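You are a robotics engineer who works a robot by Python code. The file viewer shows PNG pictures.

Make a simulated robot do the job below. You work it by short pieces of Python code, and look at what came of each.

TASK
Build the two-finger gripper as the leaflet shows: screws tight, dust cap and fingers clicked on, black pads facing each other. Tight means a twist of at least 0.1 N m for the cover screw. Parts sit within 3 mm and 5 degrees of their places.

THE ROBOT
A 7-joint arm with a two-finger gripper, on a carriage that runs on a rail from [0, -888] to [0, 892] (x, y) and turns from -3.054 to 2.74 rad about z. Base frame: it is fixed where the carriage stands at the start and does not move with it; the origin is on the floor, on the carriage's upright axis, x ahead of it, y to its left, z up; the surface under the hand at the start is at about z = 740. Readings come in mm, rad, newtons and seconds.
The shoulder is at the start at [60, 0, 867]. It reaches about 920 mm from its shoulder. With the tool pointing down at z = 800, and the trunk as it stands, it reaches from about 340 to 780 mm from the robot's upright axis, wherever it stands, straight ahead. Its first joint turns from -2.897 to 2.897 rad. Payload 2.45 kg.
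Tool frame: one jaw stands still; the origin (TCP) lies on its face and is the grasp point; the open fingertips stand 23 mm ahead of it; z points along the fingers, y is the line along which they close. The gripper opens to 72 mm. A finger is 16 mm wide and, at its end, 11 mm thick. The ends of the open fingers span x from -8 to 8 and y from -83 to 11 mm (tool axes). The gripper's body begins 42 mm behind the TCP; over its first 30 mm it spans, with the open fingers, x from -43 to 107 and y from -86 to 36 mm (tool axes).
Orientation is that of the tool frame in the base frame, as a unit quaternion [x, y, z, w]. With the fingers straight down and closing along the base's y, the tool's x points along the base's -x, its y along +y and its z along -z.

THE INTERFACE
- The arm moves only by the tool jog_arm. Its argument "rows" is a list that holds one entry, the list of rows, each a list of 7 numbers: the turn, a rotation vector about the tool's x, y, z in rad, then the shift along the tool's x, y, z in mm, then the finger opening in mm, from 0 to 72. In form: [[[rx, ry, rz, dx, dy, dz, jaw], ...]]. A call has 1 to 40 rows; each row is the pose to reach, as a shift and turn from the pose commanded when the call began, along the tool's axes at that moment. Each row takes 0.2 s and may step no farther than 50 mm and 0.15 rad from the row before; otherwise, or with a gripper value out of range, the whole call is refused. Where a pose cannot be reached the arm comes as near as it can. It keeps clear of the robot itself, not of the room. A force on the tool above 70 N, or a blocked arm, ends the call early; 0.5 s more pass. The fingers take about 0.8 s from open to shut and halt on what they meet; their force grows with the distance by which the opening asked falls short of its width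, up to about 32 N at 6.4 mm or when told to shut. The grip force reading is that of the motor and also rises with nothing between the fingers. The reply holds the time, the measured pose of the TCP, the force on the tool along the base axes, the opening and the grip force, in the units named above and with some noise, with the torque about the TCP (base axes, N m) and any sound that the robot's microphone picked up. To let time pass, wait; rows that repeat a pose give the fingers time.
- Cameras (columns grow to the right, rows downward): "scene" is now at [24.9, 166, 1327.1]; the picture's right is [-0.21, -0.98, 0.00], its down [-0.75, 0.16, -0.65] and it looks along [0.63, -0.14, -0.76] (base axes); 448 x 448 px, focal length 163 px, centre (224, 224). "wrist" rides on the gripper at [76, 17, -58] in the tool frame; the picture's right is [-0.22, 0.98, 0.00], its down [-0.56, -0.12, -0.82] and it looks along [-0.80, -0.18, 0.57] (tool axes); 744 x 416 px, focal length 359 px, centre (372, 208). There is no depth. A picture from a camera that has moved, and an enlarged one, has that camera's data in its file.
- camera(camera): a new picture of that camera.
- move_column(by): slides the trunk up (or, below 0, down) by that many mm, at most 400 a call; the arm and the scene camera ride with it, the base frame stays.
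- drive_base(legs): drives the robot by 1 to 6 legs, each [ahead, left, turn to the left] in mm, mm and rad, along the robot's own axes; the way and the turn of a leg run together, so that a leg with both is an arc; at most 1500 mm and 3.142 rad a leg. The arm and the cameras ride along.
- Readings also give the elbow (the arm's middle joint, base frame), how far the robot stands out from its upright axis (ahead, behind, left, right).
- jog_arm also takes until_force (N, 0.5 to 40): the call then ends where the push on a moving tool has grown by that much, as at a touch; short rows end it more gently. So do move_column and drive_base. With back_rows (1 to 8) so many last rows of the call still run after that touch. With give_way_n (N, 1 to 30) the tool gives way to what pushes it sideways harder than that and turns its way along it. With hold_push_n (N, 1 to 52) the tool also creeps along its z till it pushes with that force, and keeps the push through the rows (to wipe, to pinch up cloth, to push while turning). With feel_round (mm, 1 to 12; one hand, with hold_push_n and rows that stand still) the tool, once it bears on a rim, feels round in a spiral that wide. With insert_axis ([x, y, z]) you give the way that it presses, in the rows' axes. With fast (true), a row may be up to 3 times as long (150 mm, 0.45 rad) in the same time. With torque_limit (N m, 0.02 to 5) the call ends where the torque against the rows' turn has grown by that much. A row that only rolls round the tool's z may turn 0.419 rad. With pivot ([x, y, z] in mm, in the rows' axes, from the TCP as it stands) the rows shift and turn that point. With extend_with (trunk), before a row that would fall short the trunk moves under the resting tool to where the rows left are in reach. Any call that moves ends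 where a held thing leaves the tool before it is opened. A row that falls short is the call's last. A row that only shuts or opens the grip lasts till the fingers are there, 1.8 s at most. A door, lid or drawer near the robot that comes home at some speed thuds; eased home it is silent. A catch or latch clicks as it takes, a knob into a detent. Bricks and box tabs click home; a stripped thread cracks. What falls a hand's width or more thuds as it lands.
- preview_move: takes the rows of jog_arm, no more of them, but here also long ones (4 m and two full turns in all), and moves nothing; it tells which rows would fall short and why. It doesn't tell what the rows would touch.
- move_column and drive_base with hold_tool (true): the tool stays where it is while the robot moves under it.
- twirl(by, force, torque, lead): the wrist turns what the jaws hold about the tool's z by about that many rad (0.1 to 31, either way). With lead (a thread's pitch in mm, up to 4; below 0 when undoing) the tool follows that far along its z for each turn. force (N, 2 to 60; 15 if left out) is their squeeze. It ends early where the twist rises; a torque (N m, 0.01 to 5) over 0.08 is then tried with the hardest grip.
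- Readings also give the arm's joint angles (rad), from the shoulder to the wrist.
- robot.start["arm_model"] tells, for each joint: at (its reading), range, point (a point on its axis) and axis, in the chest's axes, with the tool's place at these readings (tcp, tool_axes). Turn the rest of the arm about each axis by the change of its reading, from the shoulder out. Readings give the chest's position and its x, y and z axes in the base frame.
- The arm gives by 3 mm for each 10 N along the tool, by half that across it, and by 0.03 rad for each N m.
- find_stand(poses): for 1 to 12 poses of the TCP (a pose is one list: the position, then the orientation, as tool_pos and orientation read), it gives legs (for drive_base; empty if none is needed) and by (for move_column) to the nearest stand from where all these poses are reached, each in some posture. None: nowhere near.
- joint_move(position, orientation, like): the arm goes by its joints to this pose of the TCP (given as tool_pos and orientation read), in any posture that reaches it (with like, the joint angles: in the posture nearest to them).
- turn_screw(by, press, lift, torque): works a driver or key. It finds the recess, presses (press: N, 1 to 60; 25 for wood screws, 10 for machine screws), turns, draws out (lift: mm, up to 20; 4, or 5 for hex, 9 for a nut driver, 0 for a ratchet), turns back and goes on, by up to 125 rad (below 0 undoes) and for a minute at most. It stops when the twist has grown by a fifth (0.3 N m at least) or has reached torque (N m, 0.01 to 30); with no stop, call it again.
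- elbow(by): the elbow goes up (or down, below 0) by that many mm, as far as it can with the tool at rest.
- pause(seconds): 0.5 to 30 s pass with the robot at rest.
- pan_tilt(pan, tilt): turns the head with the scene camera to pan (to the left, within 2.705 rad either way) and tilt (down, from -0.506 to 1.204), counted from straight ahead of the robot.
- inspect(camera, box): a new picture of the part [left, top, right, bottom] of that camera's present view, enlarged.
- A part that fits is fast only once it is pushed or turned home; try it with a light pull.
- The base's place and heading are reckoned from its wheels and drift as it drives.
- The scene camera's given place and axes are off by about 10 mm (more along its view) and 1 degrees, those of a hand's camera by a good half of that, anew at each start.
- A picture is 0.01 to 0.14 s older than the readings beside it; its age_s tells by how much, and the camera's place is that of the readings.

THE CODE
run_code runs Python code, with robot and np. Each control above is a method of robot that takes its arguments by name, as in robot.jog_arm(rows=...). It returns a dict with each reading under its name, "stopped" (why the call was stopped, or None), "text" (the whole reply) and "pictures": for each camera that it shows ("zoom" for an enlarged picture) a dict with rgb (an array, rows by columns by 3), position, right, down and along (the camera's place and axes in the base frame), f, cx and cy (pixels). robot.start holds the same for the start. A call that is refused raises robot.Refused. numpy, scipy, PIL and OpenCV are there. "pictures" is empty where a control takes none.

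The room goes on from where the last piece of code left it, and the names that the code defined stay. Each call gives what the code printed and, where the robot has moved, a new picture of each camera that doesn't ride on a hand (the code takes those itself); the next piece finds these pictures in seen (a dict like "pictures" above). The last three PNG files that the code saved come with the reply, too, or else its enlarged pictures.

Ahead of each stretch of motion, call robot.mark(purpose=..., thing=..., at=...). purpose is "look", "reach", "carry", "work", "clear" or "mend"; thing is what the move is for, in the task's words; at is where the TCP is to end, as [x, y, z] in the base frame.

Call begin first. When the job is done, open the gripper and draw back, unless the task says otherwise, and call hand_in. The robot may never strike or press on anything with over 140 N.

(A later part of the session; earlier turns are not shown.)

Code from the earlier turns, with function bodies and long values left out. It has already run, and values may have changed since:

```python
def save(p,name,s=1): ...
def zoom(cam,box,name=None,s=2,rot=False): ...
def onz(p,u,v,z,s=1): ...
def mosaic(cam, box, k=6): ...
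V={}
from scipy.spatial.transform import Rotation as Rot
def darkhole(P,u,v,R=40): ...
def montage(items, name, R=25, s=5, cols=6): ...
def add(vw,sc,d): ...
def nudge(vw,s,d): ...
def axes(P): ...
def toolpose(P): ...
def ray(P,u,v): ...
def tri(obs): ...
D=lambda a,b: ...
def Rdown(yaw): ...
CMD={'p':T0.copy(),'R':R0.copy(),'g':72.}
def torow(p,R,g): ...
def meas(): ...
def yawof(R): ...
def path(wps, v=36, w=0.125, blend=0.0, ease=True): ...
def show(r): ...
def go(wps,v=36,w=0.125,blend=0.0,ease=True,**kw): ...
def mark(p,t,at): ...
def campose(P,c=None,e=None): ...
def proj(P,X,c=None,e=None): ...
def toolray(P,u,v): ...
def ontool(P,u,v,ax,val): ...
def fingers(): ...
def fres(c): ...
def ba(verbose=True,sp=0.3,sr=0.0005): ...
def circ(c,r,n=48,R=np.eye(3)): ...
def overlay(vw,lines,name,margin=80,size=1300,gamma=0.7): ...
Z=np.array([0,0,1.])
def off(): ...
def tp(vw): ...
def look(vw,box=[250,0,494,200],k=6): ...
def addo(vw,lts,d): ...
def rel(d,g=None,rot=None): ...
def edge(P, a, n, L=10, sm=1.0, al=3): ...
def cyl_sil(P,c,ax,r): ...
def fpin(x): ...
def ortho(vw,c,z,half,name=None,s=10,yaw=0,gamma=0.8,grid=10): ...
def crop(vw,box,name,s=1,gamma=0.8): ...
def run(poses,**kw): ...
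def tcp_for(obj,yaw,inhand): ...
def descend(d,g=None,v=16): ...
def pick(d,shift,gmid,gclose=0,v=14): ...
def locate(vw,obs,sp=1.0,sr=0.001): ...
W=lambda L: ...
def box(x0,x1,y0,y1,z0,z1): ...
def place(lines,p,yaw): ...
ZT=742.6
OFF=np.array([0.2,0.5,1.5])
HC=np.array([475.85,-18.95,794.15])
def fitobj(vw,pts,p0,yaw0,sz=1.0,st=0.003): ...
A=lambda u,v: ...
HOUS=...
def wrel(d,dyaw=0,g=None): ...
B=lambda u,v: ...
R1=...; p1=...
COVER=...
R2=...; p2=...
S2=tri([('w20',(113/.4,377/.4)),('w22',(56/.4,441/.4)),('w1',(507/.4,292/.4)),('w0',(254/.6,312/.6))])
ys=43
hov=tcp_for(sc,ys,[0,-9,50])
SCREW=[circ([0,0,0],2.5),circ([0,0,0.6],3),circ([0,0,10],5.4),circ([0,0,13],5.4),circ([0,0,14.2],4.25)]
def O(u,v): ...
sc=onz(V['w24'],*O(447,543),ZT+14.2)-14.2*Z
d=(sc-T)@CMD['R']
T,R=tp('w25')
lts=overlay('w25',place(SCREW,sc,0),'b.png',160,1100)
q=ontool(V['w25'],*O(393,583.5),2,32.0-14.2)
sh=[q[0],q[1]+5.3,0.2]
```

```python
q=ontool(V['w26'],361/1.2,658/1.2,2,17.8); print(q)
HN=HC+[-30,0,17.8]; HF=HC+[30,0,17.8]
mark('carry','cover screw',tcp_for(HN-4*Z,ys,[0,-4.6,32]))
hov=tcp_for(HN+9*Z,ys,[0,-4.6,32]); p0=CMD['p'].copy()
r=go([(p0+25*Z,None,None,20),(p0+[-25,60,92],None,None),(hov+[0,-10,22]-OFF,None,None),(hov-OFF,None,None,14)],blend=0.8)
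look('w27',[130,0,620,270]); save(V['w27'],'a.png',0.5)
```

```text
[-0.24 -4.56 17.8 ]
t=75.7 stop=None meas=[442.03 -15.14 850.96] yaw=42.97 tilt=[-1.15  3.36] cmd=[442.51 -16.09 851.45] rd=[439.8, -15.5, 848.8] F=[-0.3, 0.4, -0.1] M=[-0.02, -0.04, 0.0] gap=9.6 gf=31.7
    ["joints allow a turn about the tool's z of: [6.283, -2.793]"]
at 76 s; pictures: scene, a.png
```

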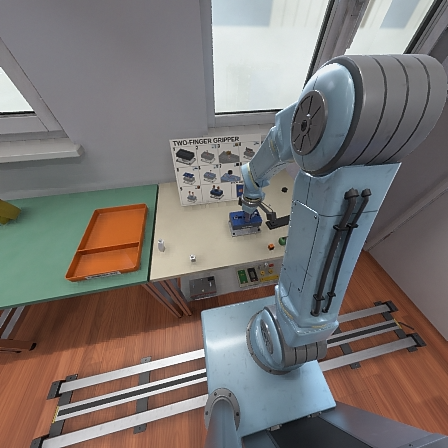

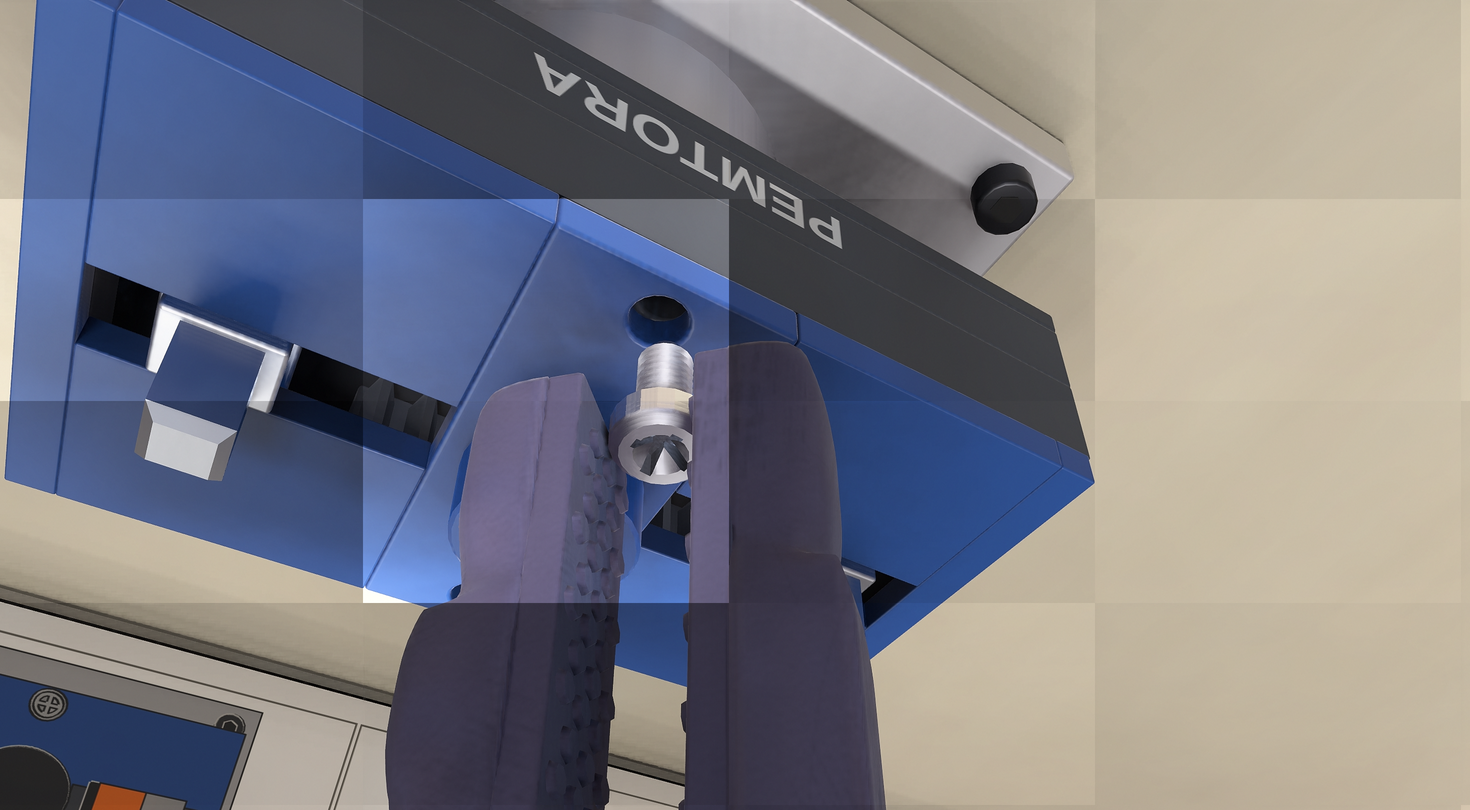

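```python
s_=0.5; P=V['w27']
CC=lambda x,y: HC+[x,y,17.8]
T,R=locate('w27',[(CC(-35.85,61.8),A(1096,483)),(CC(35.85,-61.8),A(4.5,480)),(HN,A(659,322.5)),('Bnl',A(1075,179))])
W=lambda L: T+np.asarray(L)@R.T
q=ontool(P,*A(660.5,454),2,17.8); print(q,(HN-T)@R,(onz(P,*A(659,322.5),HN[2])-T)@R)
Rs=R@np.diag([1,-1,-1.])
lts=overlay('w27',place(SCREW,W(q+[0,0,14.2]),Rs)+[circ(HN,3.5),circ(HN-4*Z,3.3)],'a.png',60,1200)
```

```text
w27 e [ 0.07 -0.01 -0.99 -1.63 -0.82 -1.64] res [ 1.97  1.55 -0.63 -0.95  3.63  0.96 -3.18 -0.95]
[-0.22 -4.54 17.8 ] [-0.18 -5.17 38.  ] [-0.07 -5.35 38.  ]
a.png w27 origin 1154 490 scale 1.7944
at 76 s; pictures: a.png
```

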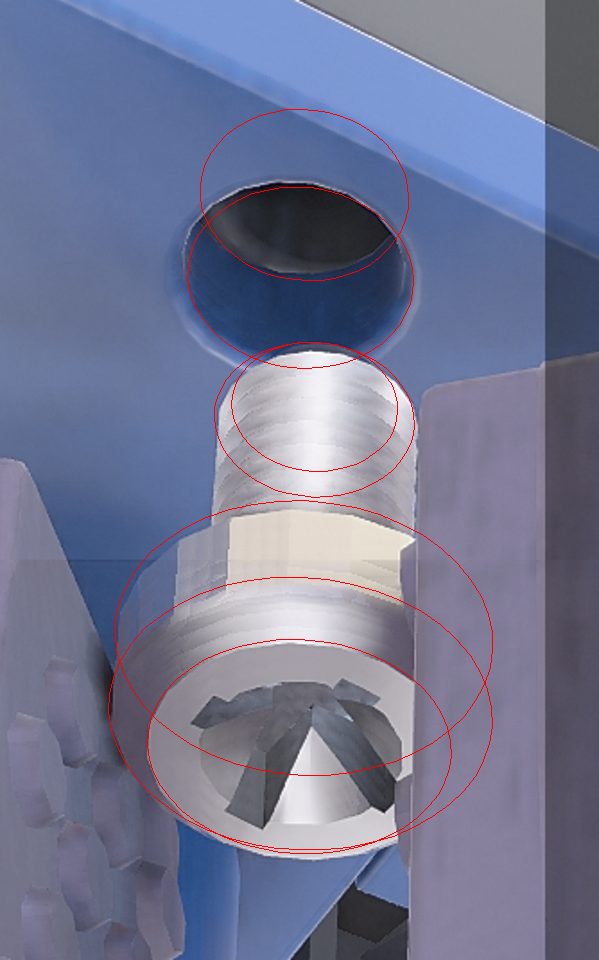

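```python
r=run([rel([0.2,-0.8,z]) for z in [1.2,3,4.7,6.2,7.7,9.2,10.6,12,13.2,14.4,15.6]],until_force=4)
look('w28',[130,0,620,270]); save(V['w28'],'a.png',0.5)
```

```text
t=78.1 stop=stopped in row 10: the force on the tool changed by as much as was asked; the commanded pose now lies on the row's line, as far along as the tool got meas=[441.12 -15.34 840.49] yaw=42.87 tilt=[-4.12  1.82] cmd=[442.91 -16.81 835.85] rd=[441.8, -14.6, 838.1] F=[-2.7, 1.1, 0.3] M=[0.02, 0.11, 0.0] gap=9.6 gf=31.7
    ["joints allow a turn about the tool's z of: [6.283, -2.793]", "stopped in row 10: the force on the tool changed by as much as was asked; the commanded pose now lies on the row's line, as far along as the tool got"]
   CMD-> [442.91 -16.81 838.99] 43.0
at 78 s; pictures: scene, a.png
```

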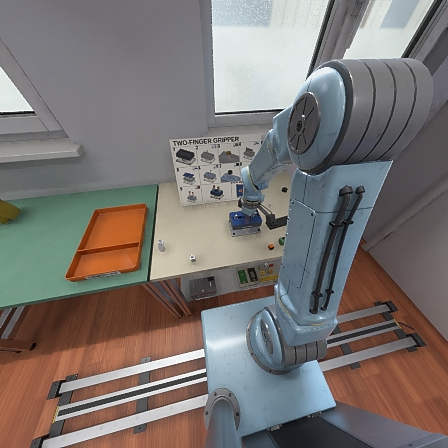

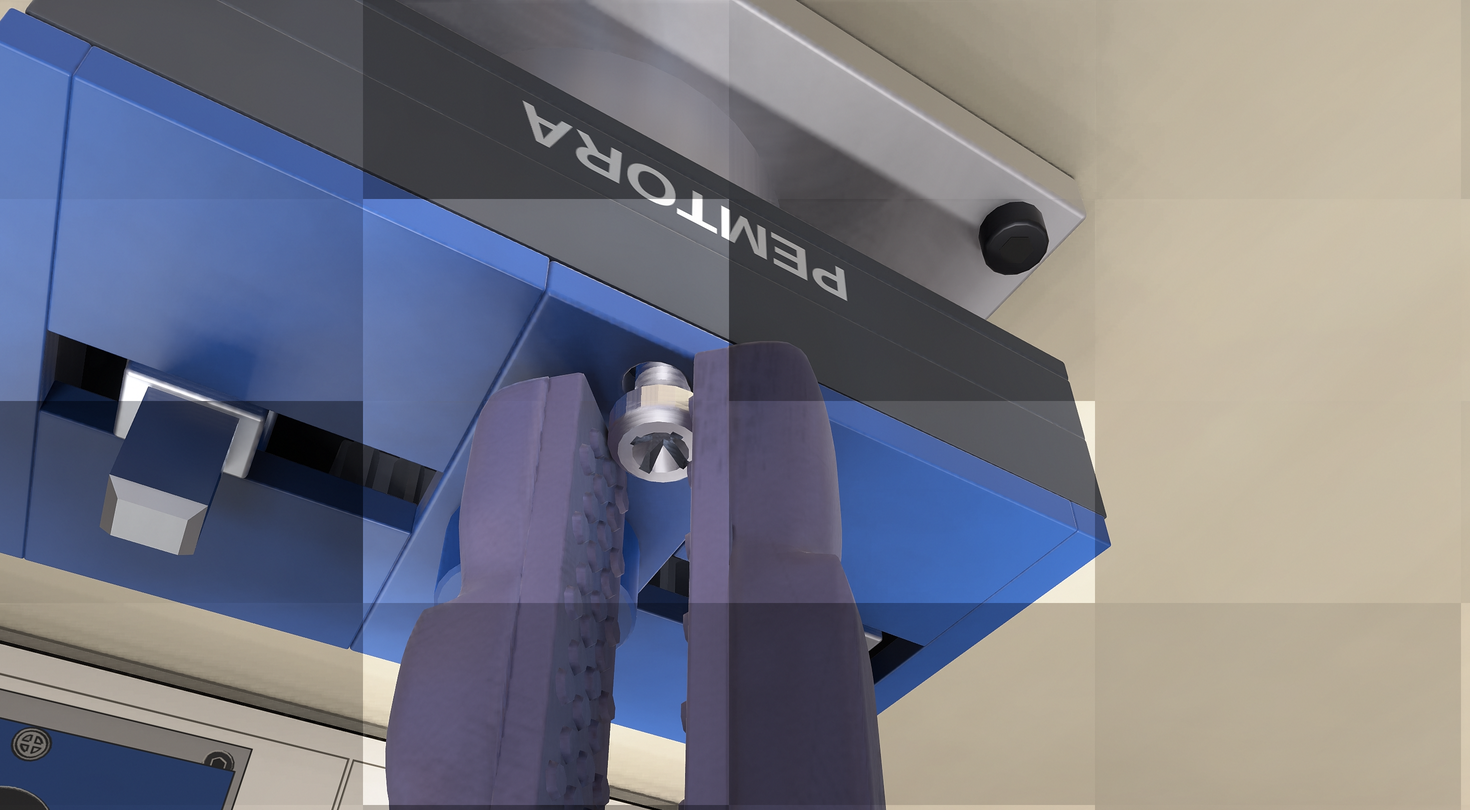

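```python
P=V['w28']
T,R=locate('w28',[(CC(-35.85,61.8),A(1112,546)),(p1+R1@[0,0,33.4],A(149.5,529)),('Hnr',A(25,9)),('Bnl',A(1086.5,217))])
q=ontool(P,*A(660.5,451.5),2,17.8); print(q,(HN-T)@R)
Rs=R@np.diag([1,-1,-1.])
lts=overlay('w28',place(SCREW,W(q+[0,0,14.2]),Rs)[2:]+[circ(HN,3.5),W(circ([q[0],q[1],((HN-T)@R)[2]],3))],'a.png',60,1200)
crop('w28',[1190,690,1420,990],'b.png',3.3,0.7)
overlay('w28',place(COVER[:2],HC+13.8*Z,90),'c.png',20,1700)
```

```text
w28 e [ 0.99 -0.69 -0.4   0.09 -1.45  1.69] res [ 4.51 -5.1  -1.27 -4.83 -2.68  5.11 -0.63  3.45]
[ 0.12 -4.45 17.8 ] [-0.67 -4.85 28.23]
a.png w28 origin 1154 656 scale 2.6374
c.png w28 origin 0 1 scale 0.7562
at 78 s; pictures: a.png, b.png, c.png
```

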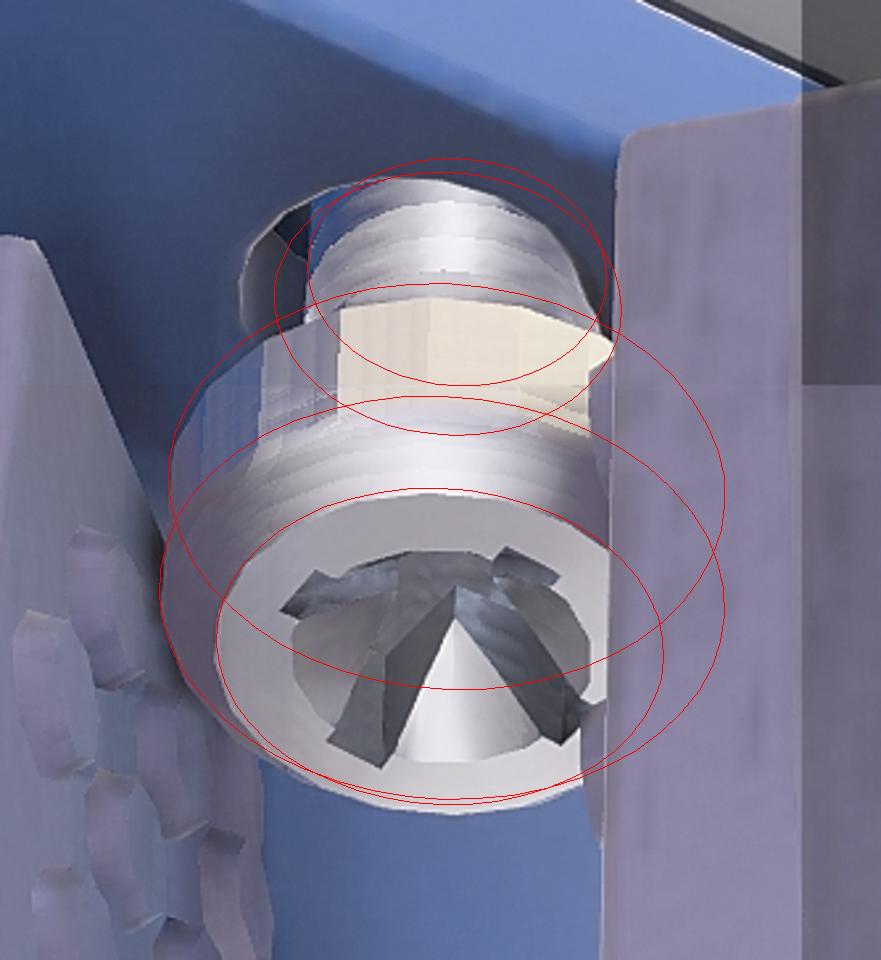

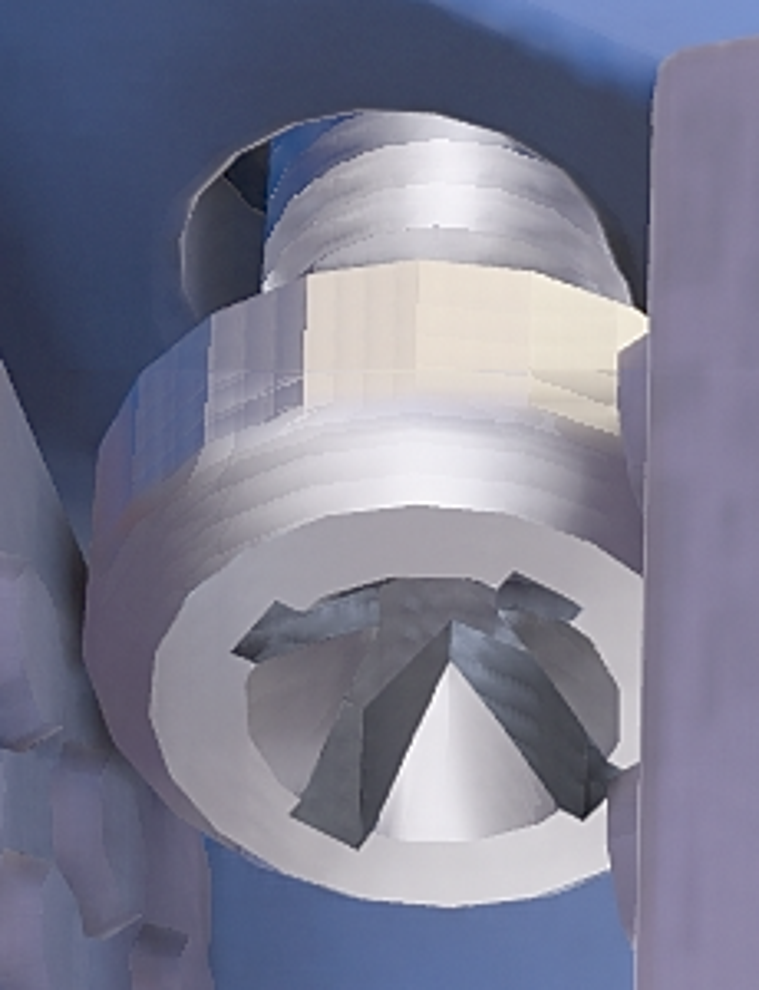

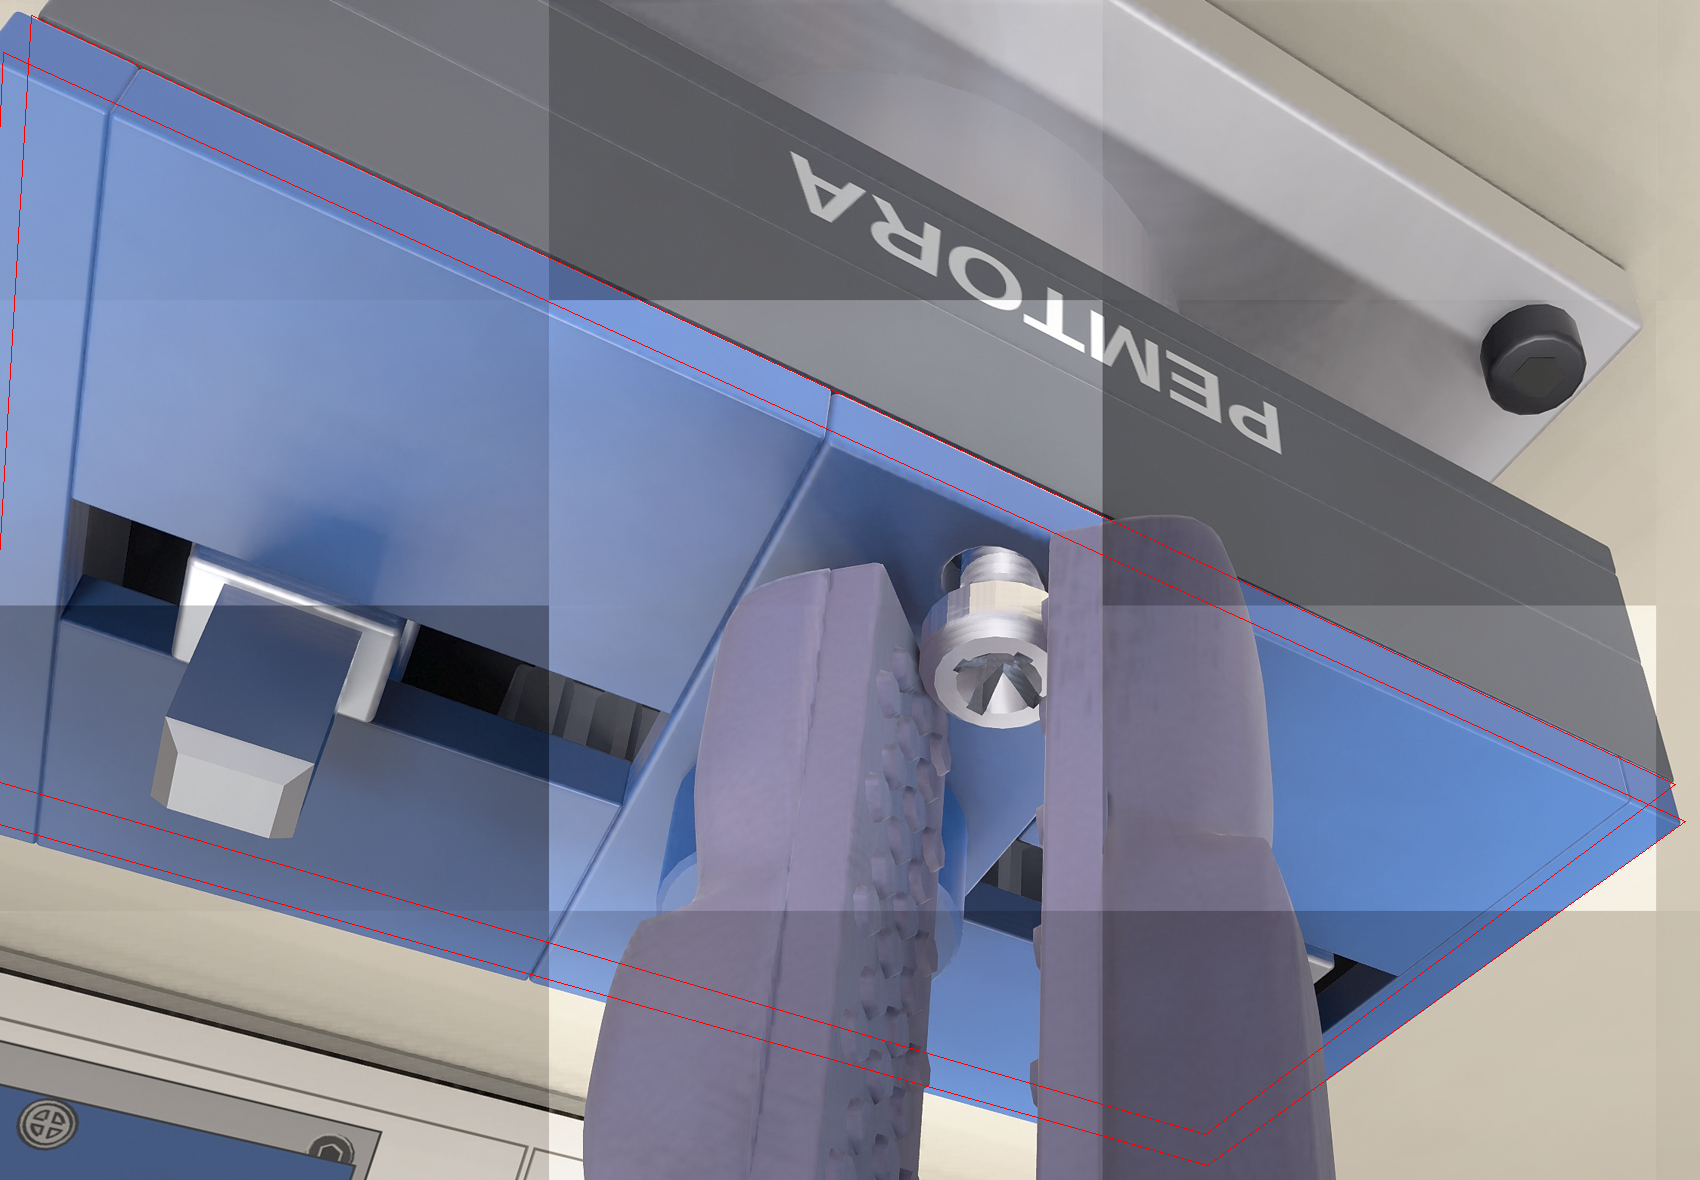

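```python
mark('work','cover screw',tcp_for(HN-10*Z,0,[0,-4.6,33]))
r=robot.twirl(by=1.5,lead=1.0,force=15); p,R=show(r); print(r['joint angles'])
look('w29',[130,0,620,270]); save(V['w29'],'a.png',0.5)
```

```text
t=82.3 stop=None meas=[449.35 -14.05 839.9 ] yaw=-43.27 tilt=[2.89 0.43] cmd=[442.91 -16.81 838.99] rd=[449.0, -13.5, 839.1] F=[0.0, -0.5, -0.2] M=[-0.02, -0.02, 0.0] gap=17.3 gf=0.0
    ['mean force: [-1.32, 0.63, 0.22]', 'fingers rolled: 1.501', 'strokes: 2']
[-0.206, 0.297, -0.286, 2.162, -0.08, 0.808, 0.375]
at 82 s; pictures: scene, a.png
```

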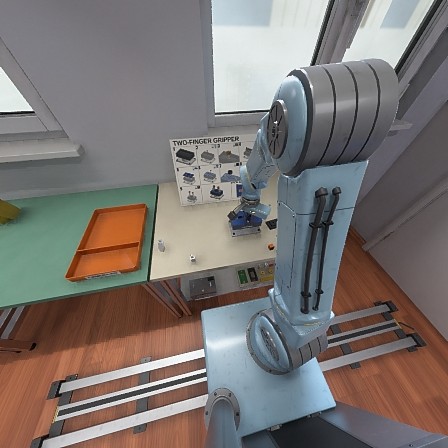

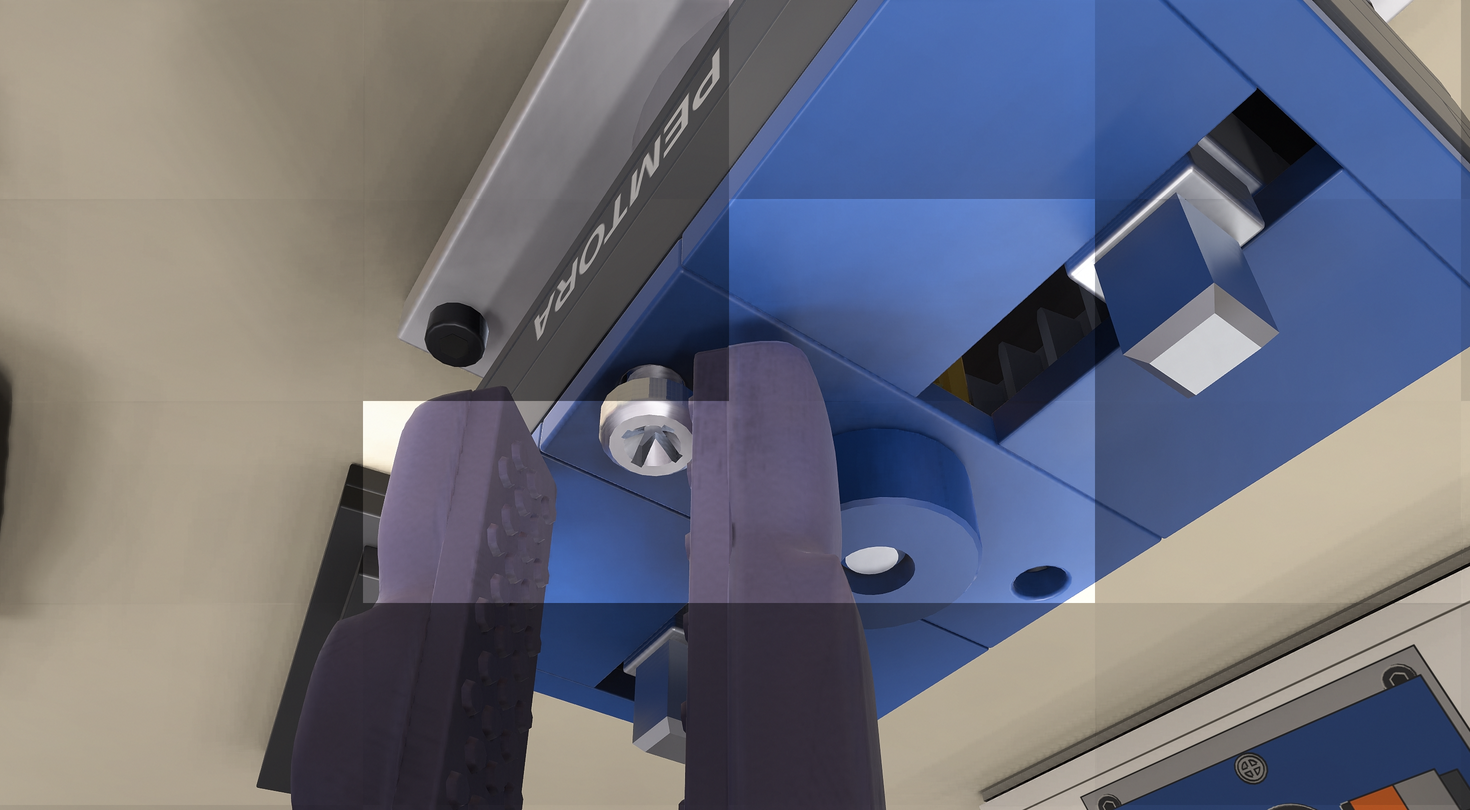

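```python
P=V['w29']; print(r['text'])
T,R=locate('w29',[(p2+R2@[0,0,33.4],A(1206,355)),('Bnr',A(398,337)),('K3',A(256,786))][:2]+[(HC+[0.2,-0.4,28.9],A(873,571))])
def screwz(P,uv,H):
    o,d=ray(P,*uv); t=((H-o)[:2]@d[:2])/(d[:2]@d[:2]); X=o+d*t; return X-H
print(screwz(P,A(650,445.5),HN),(HN-T)@R)
print(onz(P,*A(1041,582),HF[2])-HF)
lts=overlay('w29',place(SCREW,HN-4.5*Z,0)[2:]+[circ(HN,3.5),circ(HF,3.5)]+place(COVER[-5:-2],HC+13.8*Z,90),'a.png',60,1600)
```

```text
t: 82.3
tool_pos: [449.0, -13.5, 839.1]
orientation: [0.369, 0.93, 0.001, 0.001]
force: [0.0, -0.5, -0.2]
mean force: [-1.32, 0.63, 0.22]
moment: [-0.02, -0.02, 0.0]
finger_gap: 17.3
grasp_force: 0.0
joint angles: [-0.206, 0.297, -0.286, 2.162, -0.08, 0.808, 0.375]
elbow: [213.3, 20.1, 1243.1]
trunk travel left (down, up): [-351.0, 239.0]
robot x, y, heading: [1.4, 1.9, -0.001]
stands out: [505.0, 228.0, 1102.0, 1098.0]
chest position: [0.8, -0.3, 867.2]
chest axes: [[1.0, 0.0, 0.0], [0.0, 1.0, 0.0], [0.0, 0.0, 1.0]]
head pan, tilt: [-0.216, 0.869]
fingers rolled: 1.501
strokes: 2
w29 e [ 0.74 -0.62  0.08 -4.08  1.85  0.58] res [  2.67   5.47  -2.22   4.36   1.1  -12.08]
[0.22 0.12 9.46] [ 0.34 -5.76 28.22]
[ 1.02 -0.83  0.  ]
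a.png w29 origin 1128 649 scale 1.4995
at 82 s; pictures: a.png
```

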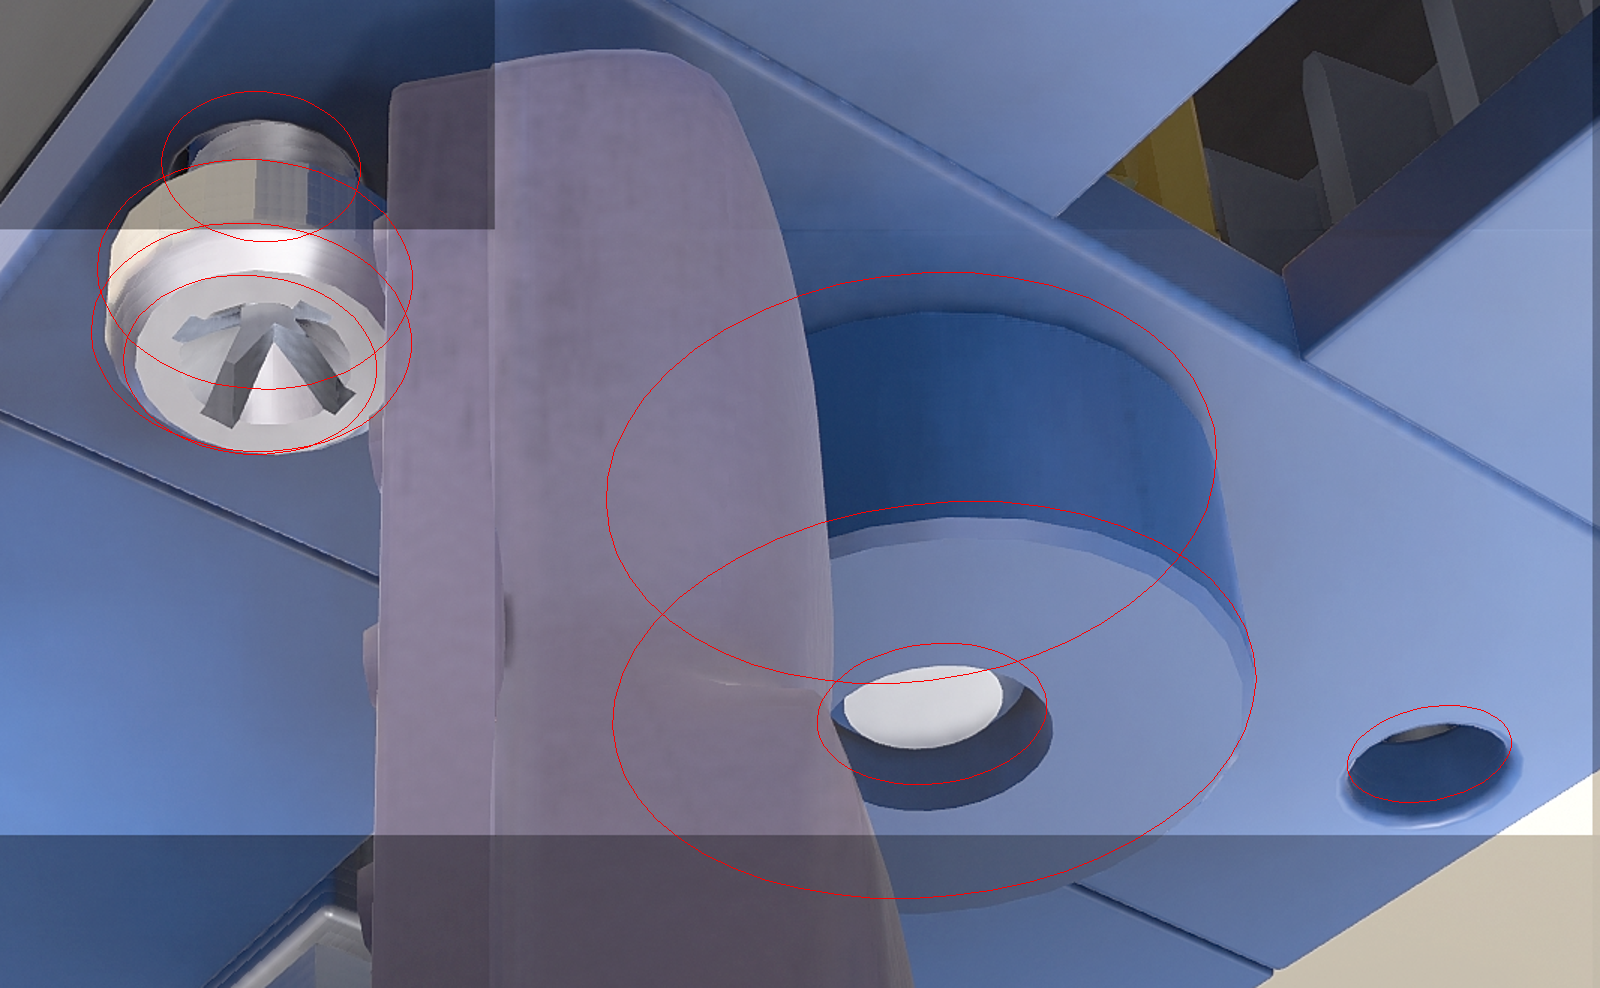

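```python
q=ontool(P,*A(650,445.5),2,18.6); print(q)
CMD.update(R=Rdown(-42.94),g=17.3); CMD['p']=tcp_for(HN,-42.94,[q[0],q[1],28.2]); OFF=np.zeros(3)
AX=HN.copy(); ZH=28.2   # commanded screw axis, height of TCP over the cover
def sp(yaw,y,z,g): return (tcp_for(AX,yaw,[0,-y,z]),Rdown(yaw),g)
EASE=np.cumsum([11,21,22,21,11])/86
def back(z,y0=-43,y1=43): return [sp(y0,7.8,z,17)]+[sp(y0+(y1-y0)*e,8.4,z,17) for e in EASE]
def grip(z,g,y1=43): return [sp(y1,5.2,z,13.5),sp(y1,5.2,z,g)]
def turn(z,dz,g,y1=43,y0=-43): return [sp(y1+(y0-y1)*e,5.0,z-dz*e,g) for e in EASE]
def release(z,g,y0=-43): return [sp(y0,5.0,z,g),sp(y0,5.0,z,13.5)]
def strokes(n,g=6.5,zmin=24.0,open_first=False,**kw):
    global ZH
    rows=[]
    for i in range(n):
        if open_first or i>0: rows+=release(ZH,g)[(0 if i>0 else 1):]
        dz=min(0.24,max(ZH-zmin,0)); rows+=back(ZH)+grip(ZH,g)+turn(ZH,dz,g); ZH-=dz
    return run(rows,**kw)
r=strokes(2)
look('w30',[130,0,620,270]); save(V['w30'],'a.png',0.5)
```

```text
[ 0.39 -5.5  18.6 ]
Traceback (most recent call last):
  File "code61", line 17, in <module>
    r=strokes(2)
  File "code61", line 16, in strokes
    return run(rows,**kw)
  File "code26", line 6, in run
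    r=robot.jog_arm(rows=[[torow(*q) for q in poses]],**kw)
Refused: row 3 steps farther than a row can; nothing moved
at 82 s; pictures: scene
```

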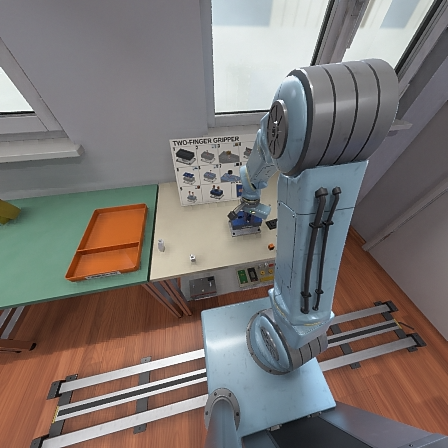

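```python
ZH=28.2
def runp(poses,**kw):
    pv=np.array([0,-6.5,0.])
    rows=[[float(x) for x in np.r_[Rot.from_matrix(CMD['R'].T@R).as_rotvec(),CMD['R'].T@(p+R@pv-CMD['p'])-pv,g]] for p,R,g in poses]
    r=robot.jog_arm(rows=[rows],pivot=list(pv),**kw)
    CMD.update(p=np.array(poses[-1][0],float),R=poses[-1][1],g=poses[-1][2]); show(r); return r
def strokes(n,g=6.5,zmin=24.0,open_first=False,**kw):
    global ZH
    rows=[]; z=ZH
    for i in range(n):
        if open_first or i>0: rows+=release(z,g)[(0 if i>0 else 1):]
        dz=min(0.24,max(z-zmin,0)); rows+=back(z)+grip(z,g)+turn(z,dz,g); z-=dz
    r=runp(rows,**kw); ZH=z; return r
try:
    r=strokes(2)
    look('w30',[130,0,620,270]); save(V['w30'],'a.png',0.5)
except robot.Refused as e: print(e)
```

```text
row 3 steps farther than a row can; nothing moved
at 82 s; pictures: scene
```

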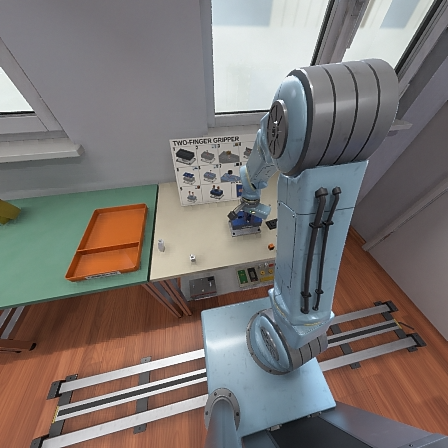

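```python
def back(z,y0=-43,y1=43): return [sp(y0,7.8,z,17)]+[sp(y0+(y1-y0)*e,8.2,z,17) for e in BE]
def strokes(n,g=6.5,zmin=24.0,open_first=False,**kw):
    global ZH
    rows=[]; z=ZH
    for i in range(n):
        if open_first or i>0: rows+=release(z,g)[(0 if i>0 else 1):]
        dz=min(0.24,max(z-zmin,0)); rows+=back(z)+grip(z,g)+turn(z,dz,g); z-=dz
    r=run(rows,**kw); ZH=z; return r
for st in [[13,20,20,20,13],[9,13.6,13.6,13.6,13.6,13.6,9]]:
    BE=np.cumsum(st)/86
    try:
        r=strokes(2); print(st)
        look('w30',[130,0,620,270]); save(V['w30'],'a.png',0.5); break
    except robot.Refused as e: print(e)
```

```text
row 3 steps farther than a row can; nothing moved
t=90.4 stop=None meas=[448.49 -13.96 840.38] yaw=-43.42 tilt=[3.12 3.9 ] cmd=[449.26 -15.29 839.67] rd=[446.4, -12.5, 837.8] F=[-2.3, 3.1, 0.1] M=[0.12, 0.03, 0.01] gap=9.5 gf=17.2
    ["joints allow a turn about the tool's z of: [4.887, -4.189]"]
[9, 13.6, 13.6, 13.6, 13.6, 13.6, 9]
at 90 s; pictures: scene, a.png
```

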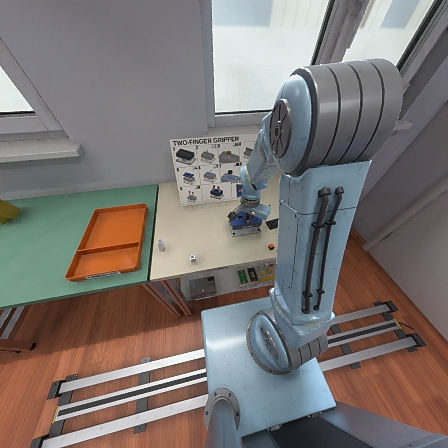

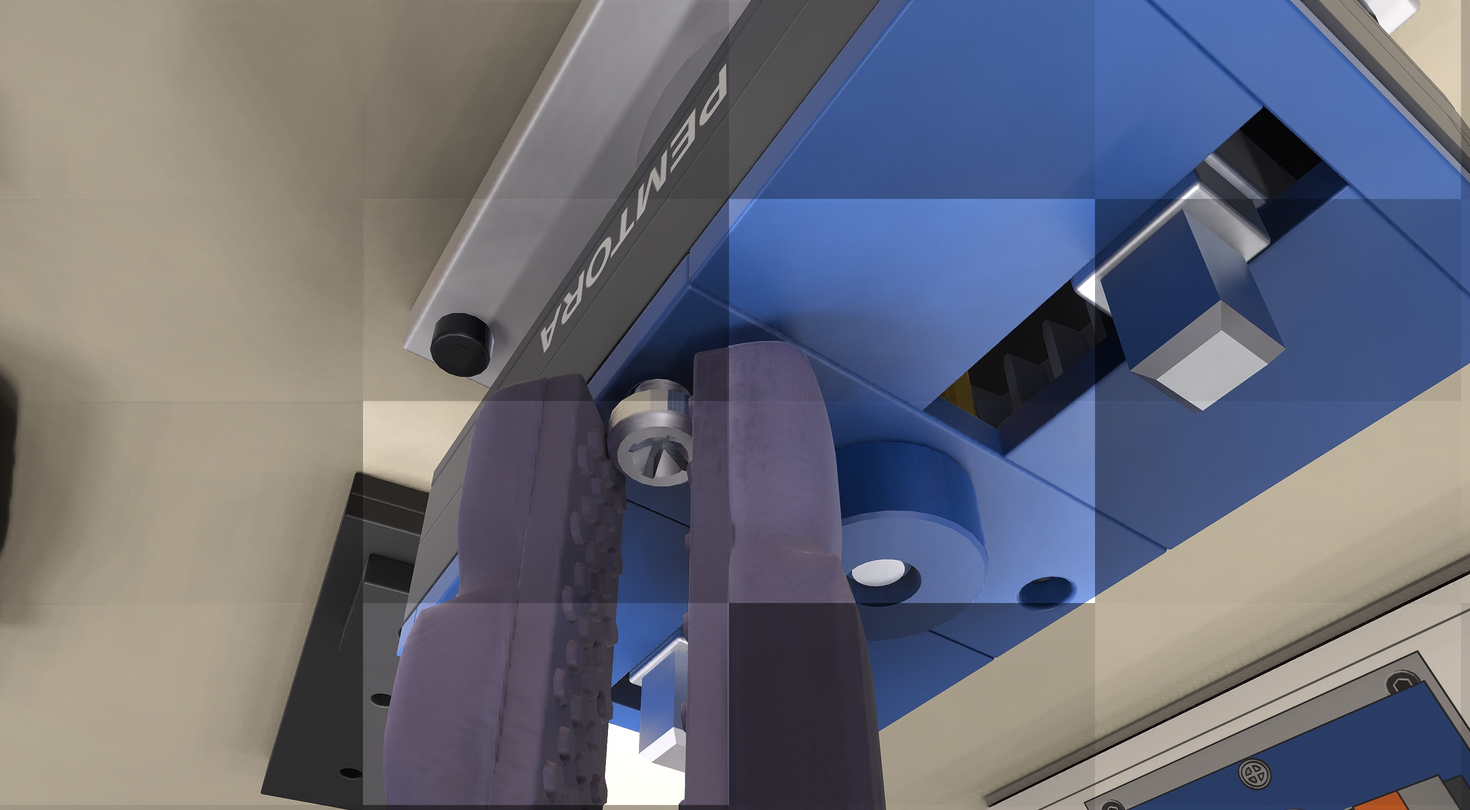

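```python
AX=AX+[-0.35,0.45,0]
for i in range(3):
    r=strokes(2,open_first=True)
    if r['stopped'] or np.linalg.norm(r['force'])>9 or not 8.5<r['finger_gap']<11.5: break
    AX=AX+np.r_[np.array(r['force'][:2])*0.07,0]
look('w31',[130,0,620,270]); save(V['w31'],'a.png',0.5); print(AX-HN,ZH)
```

```text
Traceback (most recent call last):
  File "code64", line 3, in <module>
    r=strokes(2,open_first=True)
  File "code63", line 8, in strokes
    r=run(rows,**kw); ZH=z; return r
  File "code26", line 6, in run
    r=robot.jog_arm(rows=[[torow(*q) for q in poses]],**kw)
Refused: row 8 steps farther than a row can; nothing moved
at 90 s; pictures: scene
```

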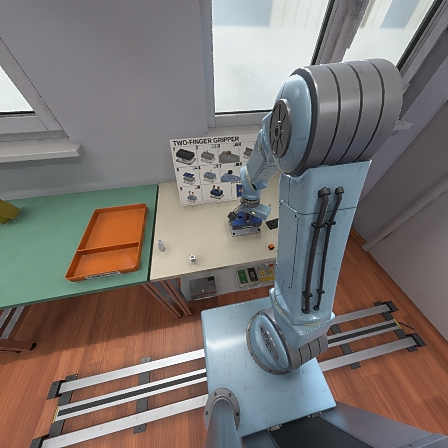

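```python
BE=np.cumsum([10.5,13,13,13,13,13,10.5])/86; EASE=np.cumsum([13,20,20,20,13])/86
def back(z,y0=-43,y1=43): return [sp(y0,7.7,z,17)]+[sp(y0+(y1-y0)*e,8.0,z,17) for e in BE]
for i in range(3):
    r=strokes(2,open_first=True)
    if r['stopped'] or np.linalg.norm(r['force'])>9 or not 8.5<r['finger_gap']<11.5: break
    AX=AX+np.r_[np.array(r['force'][:2])*0.07,0]
look('w31',[130,0,620,270]); save(V['w31'],'a.png',0.5); print(AX-HN,ZH)
```

```text
t=98.6 stop=None meas=[448.55 -15.45 838.18] yaw=-42.68 tilt=[ 5.31 -2.2 ] cmd=[448.91 -14.84 839.19] rd=[449.0, -13.5, 837.5] F=[1.8, -2.6, 2.7] M=[-0.1, 0.02, 0.04] gap=9.5 gf=16.2
    ["joints allow a turn about the tool's z of: [4.887, -4.189]"]
t=106.8 stop=None meas=[449.15 -16.51 838.5 ] yaw=-42.95 tilt=[5.24 2.08] cmd=[449.04 -15.03 838.71] rd=[448.4, -13.7, 836.9] F=[5.0, -4.3, -0.3] M=[-0.11, -0.09, 0.03] gap=9.5 gf=16.9
    ["joints allow a turn about the tool's z of: [4.887, -4.189]"]
t=115.5 stop=None meas=[450.86 -14.96 838.63] yaw=-43.12 tilt=[ 0.09 -3.56] cmd=[449.39 -15.33 838.23] rd=[448.2, -13.3, 836.8] F=[3.0, -3.9, -0.4] M=[-0.07, -0.07, 0.05] gap=9.5 gf=18.6
    ["joints allow a turn about the tool's z of: [4.887, -4.189]"]
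[ 0.34 -0.31  0.  ] 26.280000000000012
at 115 s; pictures: scene, a.png
```

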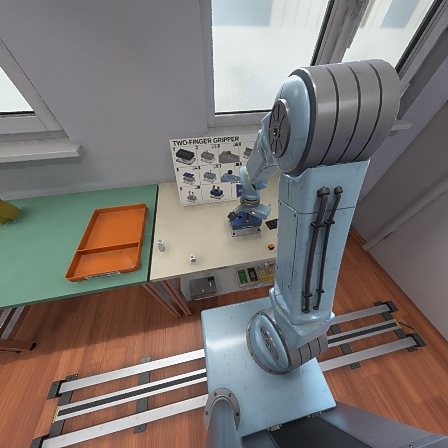

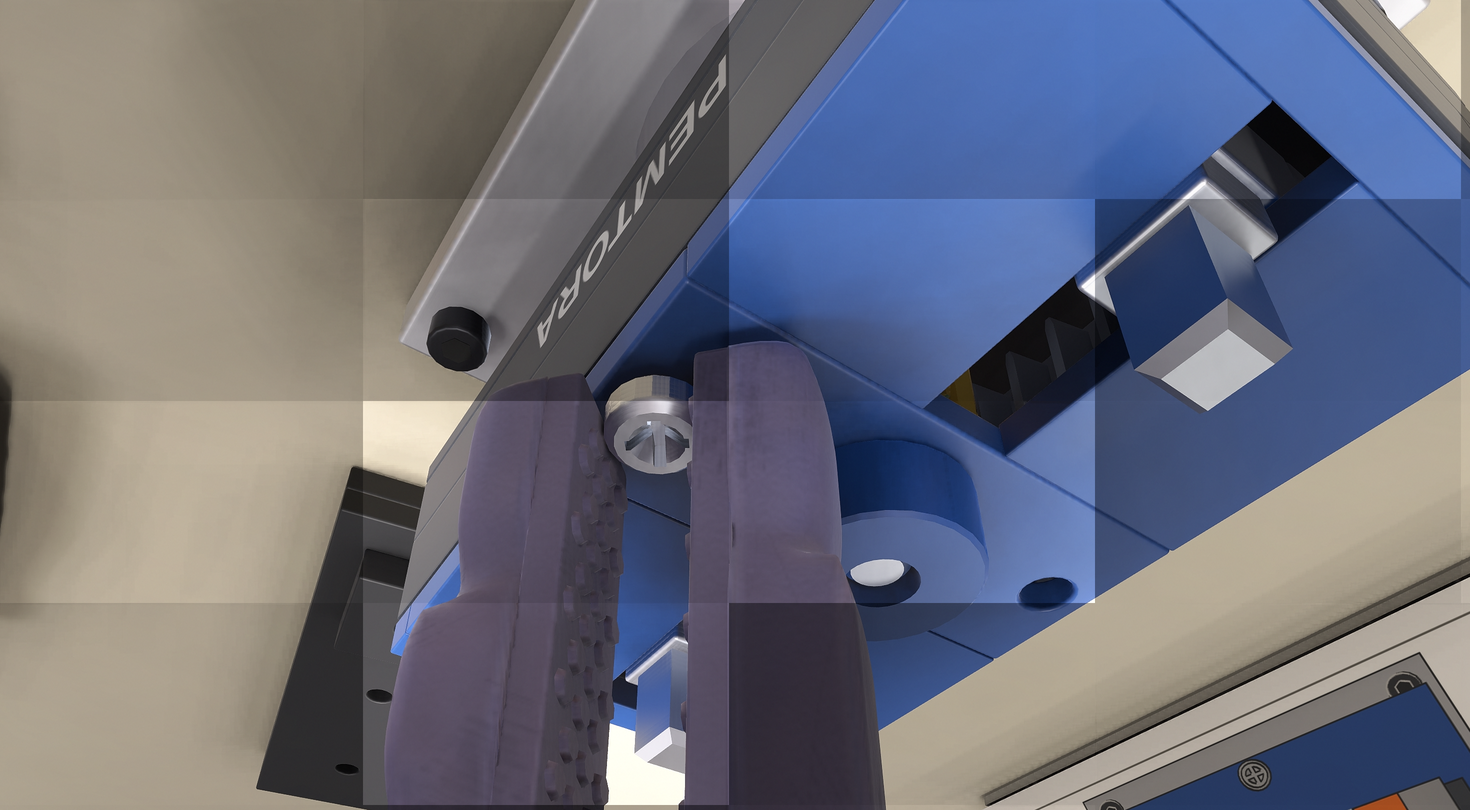

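```python
P=V['w31']
F31={'Bnr':A(400,342),'k1':A(379,695),'k2':A(346,769),'K2':A(256,788),'Hnr':A(397,622),'cc':A(390,652),'sn':A(686,280),'boss':A(878,584),'fh':A(1047,593),'sf':A(1170,551),'sl':A(1272,101),'head':A(656,443.5),'post':A(1218,369)}
montage([('w31',k,uv) for k,uv in F31.items()],'a.png',80,2,5)
T,R=locate('w31',[(k,F31[k]) for k in ['Bnr','k1','k2','K2']]+[(p2+R2@[0,0,33.4],F31['post'])])
p,Ro=fitobj('w31',[((-61.8,35.85,4),F31['cc']),((14.7,35.85,4),F31['sn']),((0,0,15.1),F31['boss']),((0,-30,4),F31['fh']),((14.7,-35.85,4),F31['sf']),((56,6,4),F31['sl'])],HC+14.1*Z,90,0.4,0.001)
print(p-HC,screwz(P,F31['head'],HN),(HN-T)@R)
V['s31']=mosaic('scene',[205,180,280,255],6); overlay('s31',place([COVER[1],circ([0,-30,4],3.5)],HC+14*Z,90)+HOUS[6:7],'b.png',15,1300)
```

```text
w31 e [-1.34 -0.43  0.48  0.69  1.2   1.42] res [-2.14  2.5   0.87  0.21  1.25 -1.05 -1.05 -0.14  1.23 -1.81]
obj [476.23 -19.63 809.04] tilt mrad [-0.23  0.54] yaw 90.26 res [ 3.68 -0.59 -3.52 -2.23  3.8  -2.03 -1.79  2.13 -2.27  1.65  0.78  0.69]
[ 0.38 -0.68 14.89] [0.18 0.1  8.1 ] [ 0.24 -5.12 27.08]
b.png s31 origin 130 158 scale 5.6769
at 115 s; pictures: a.png, b.png
```

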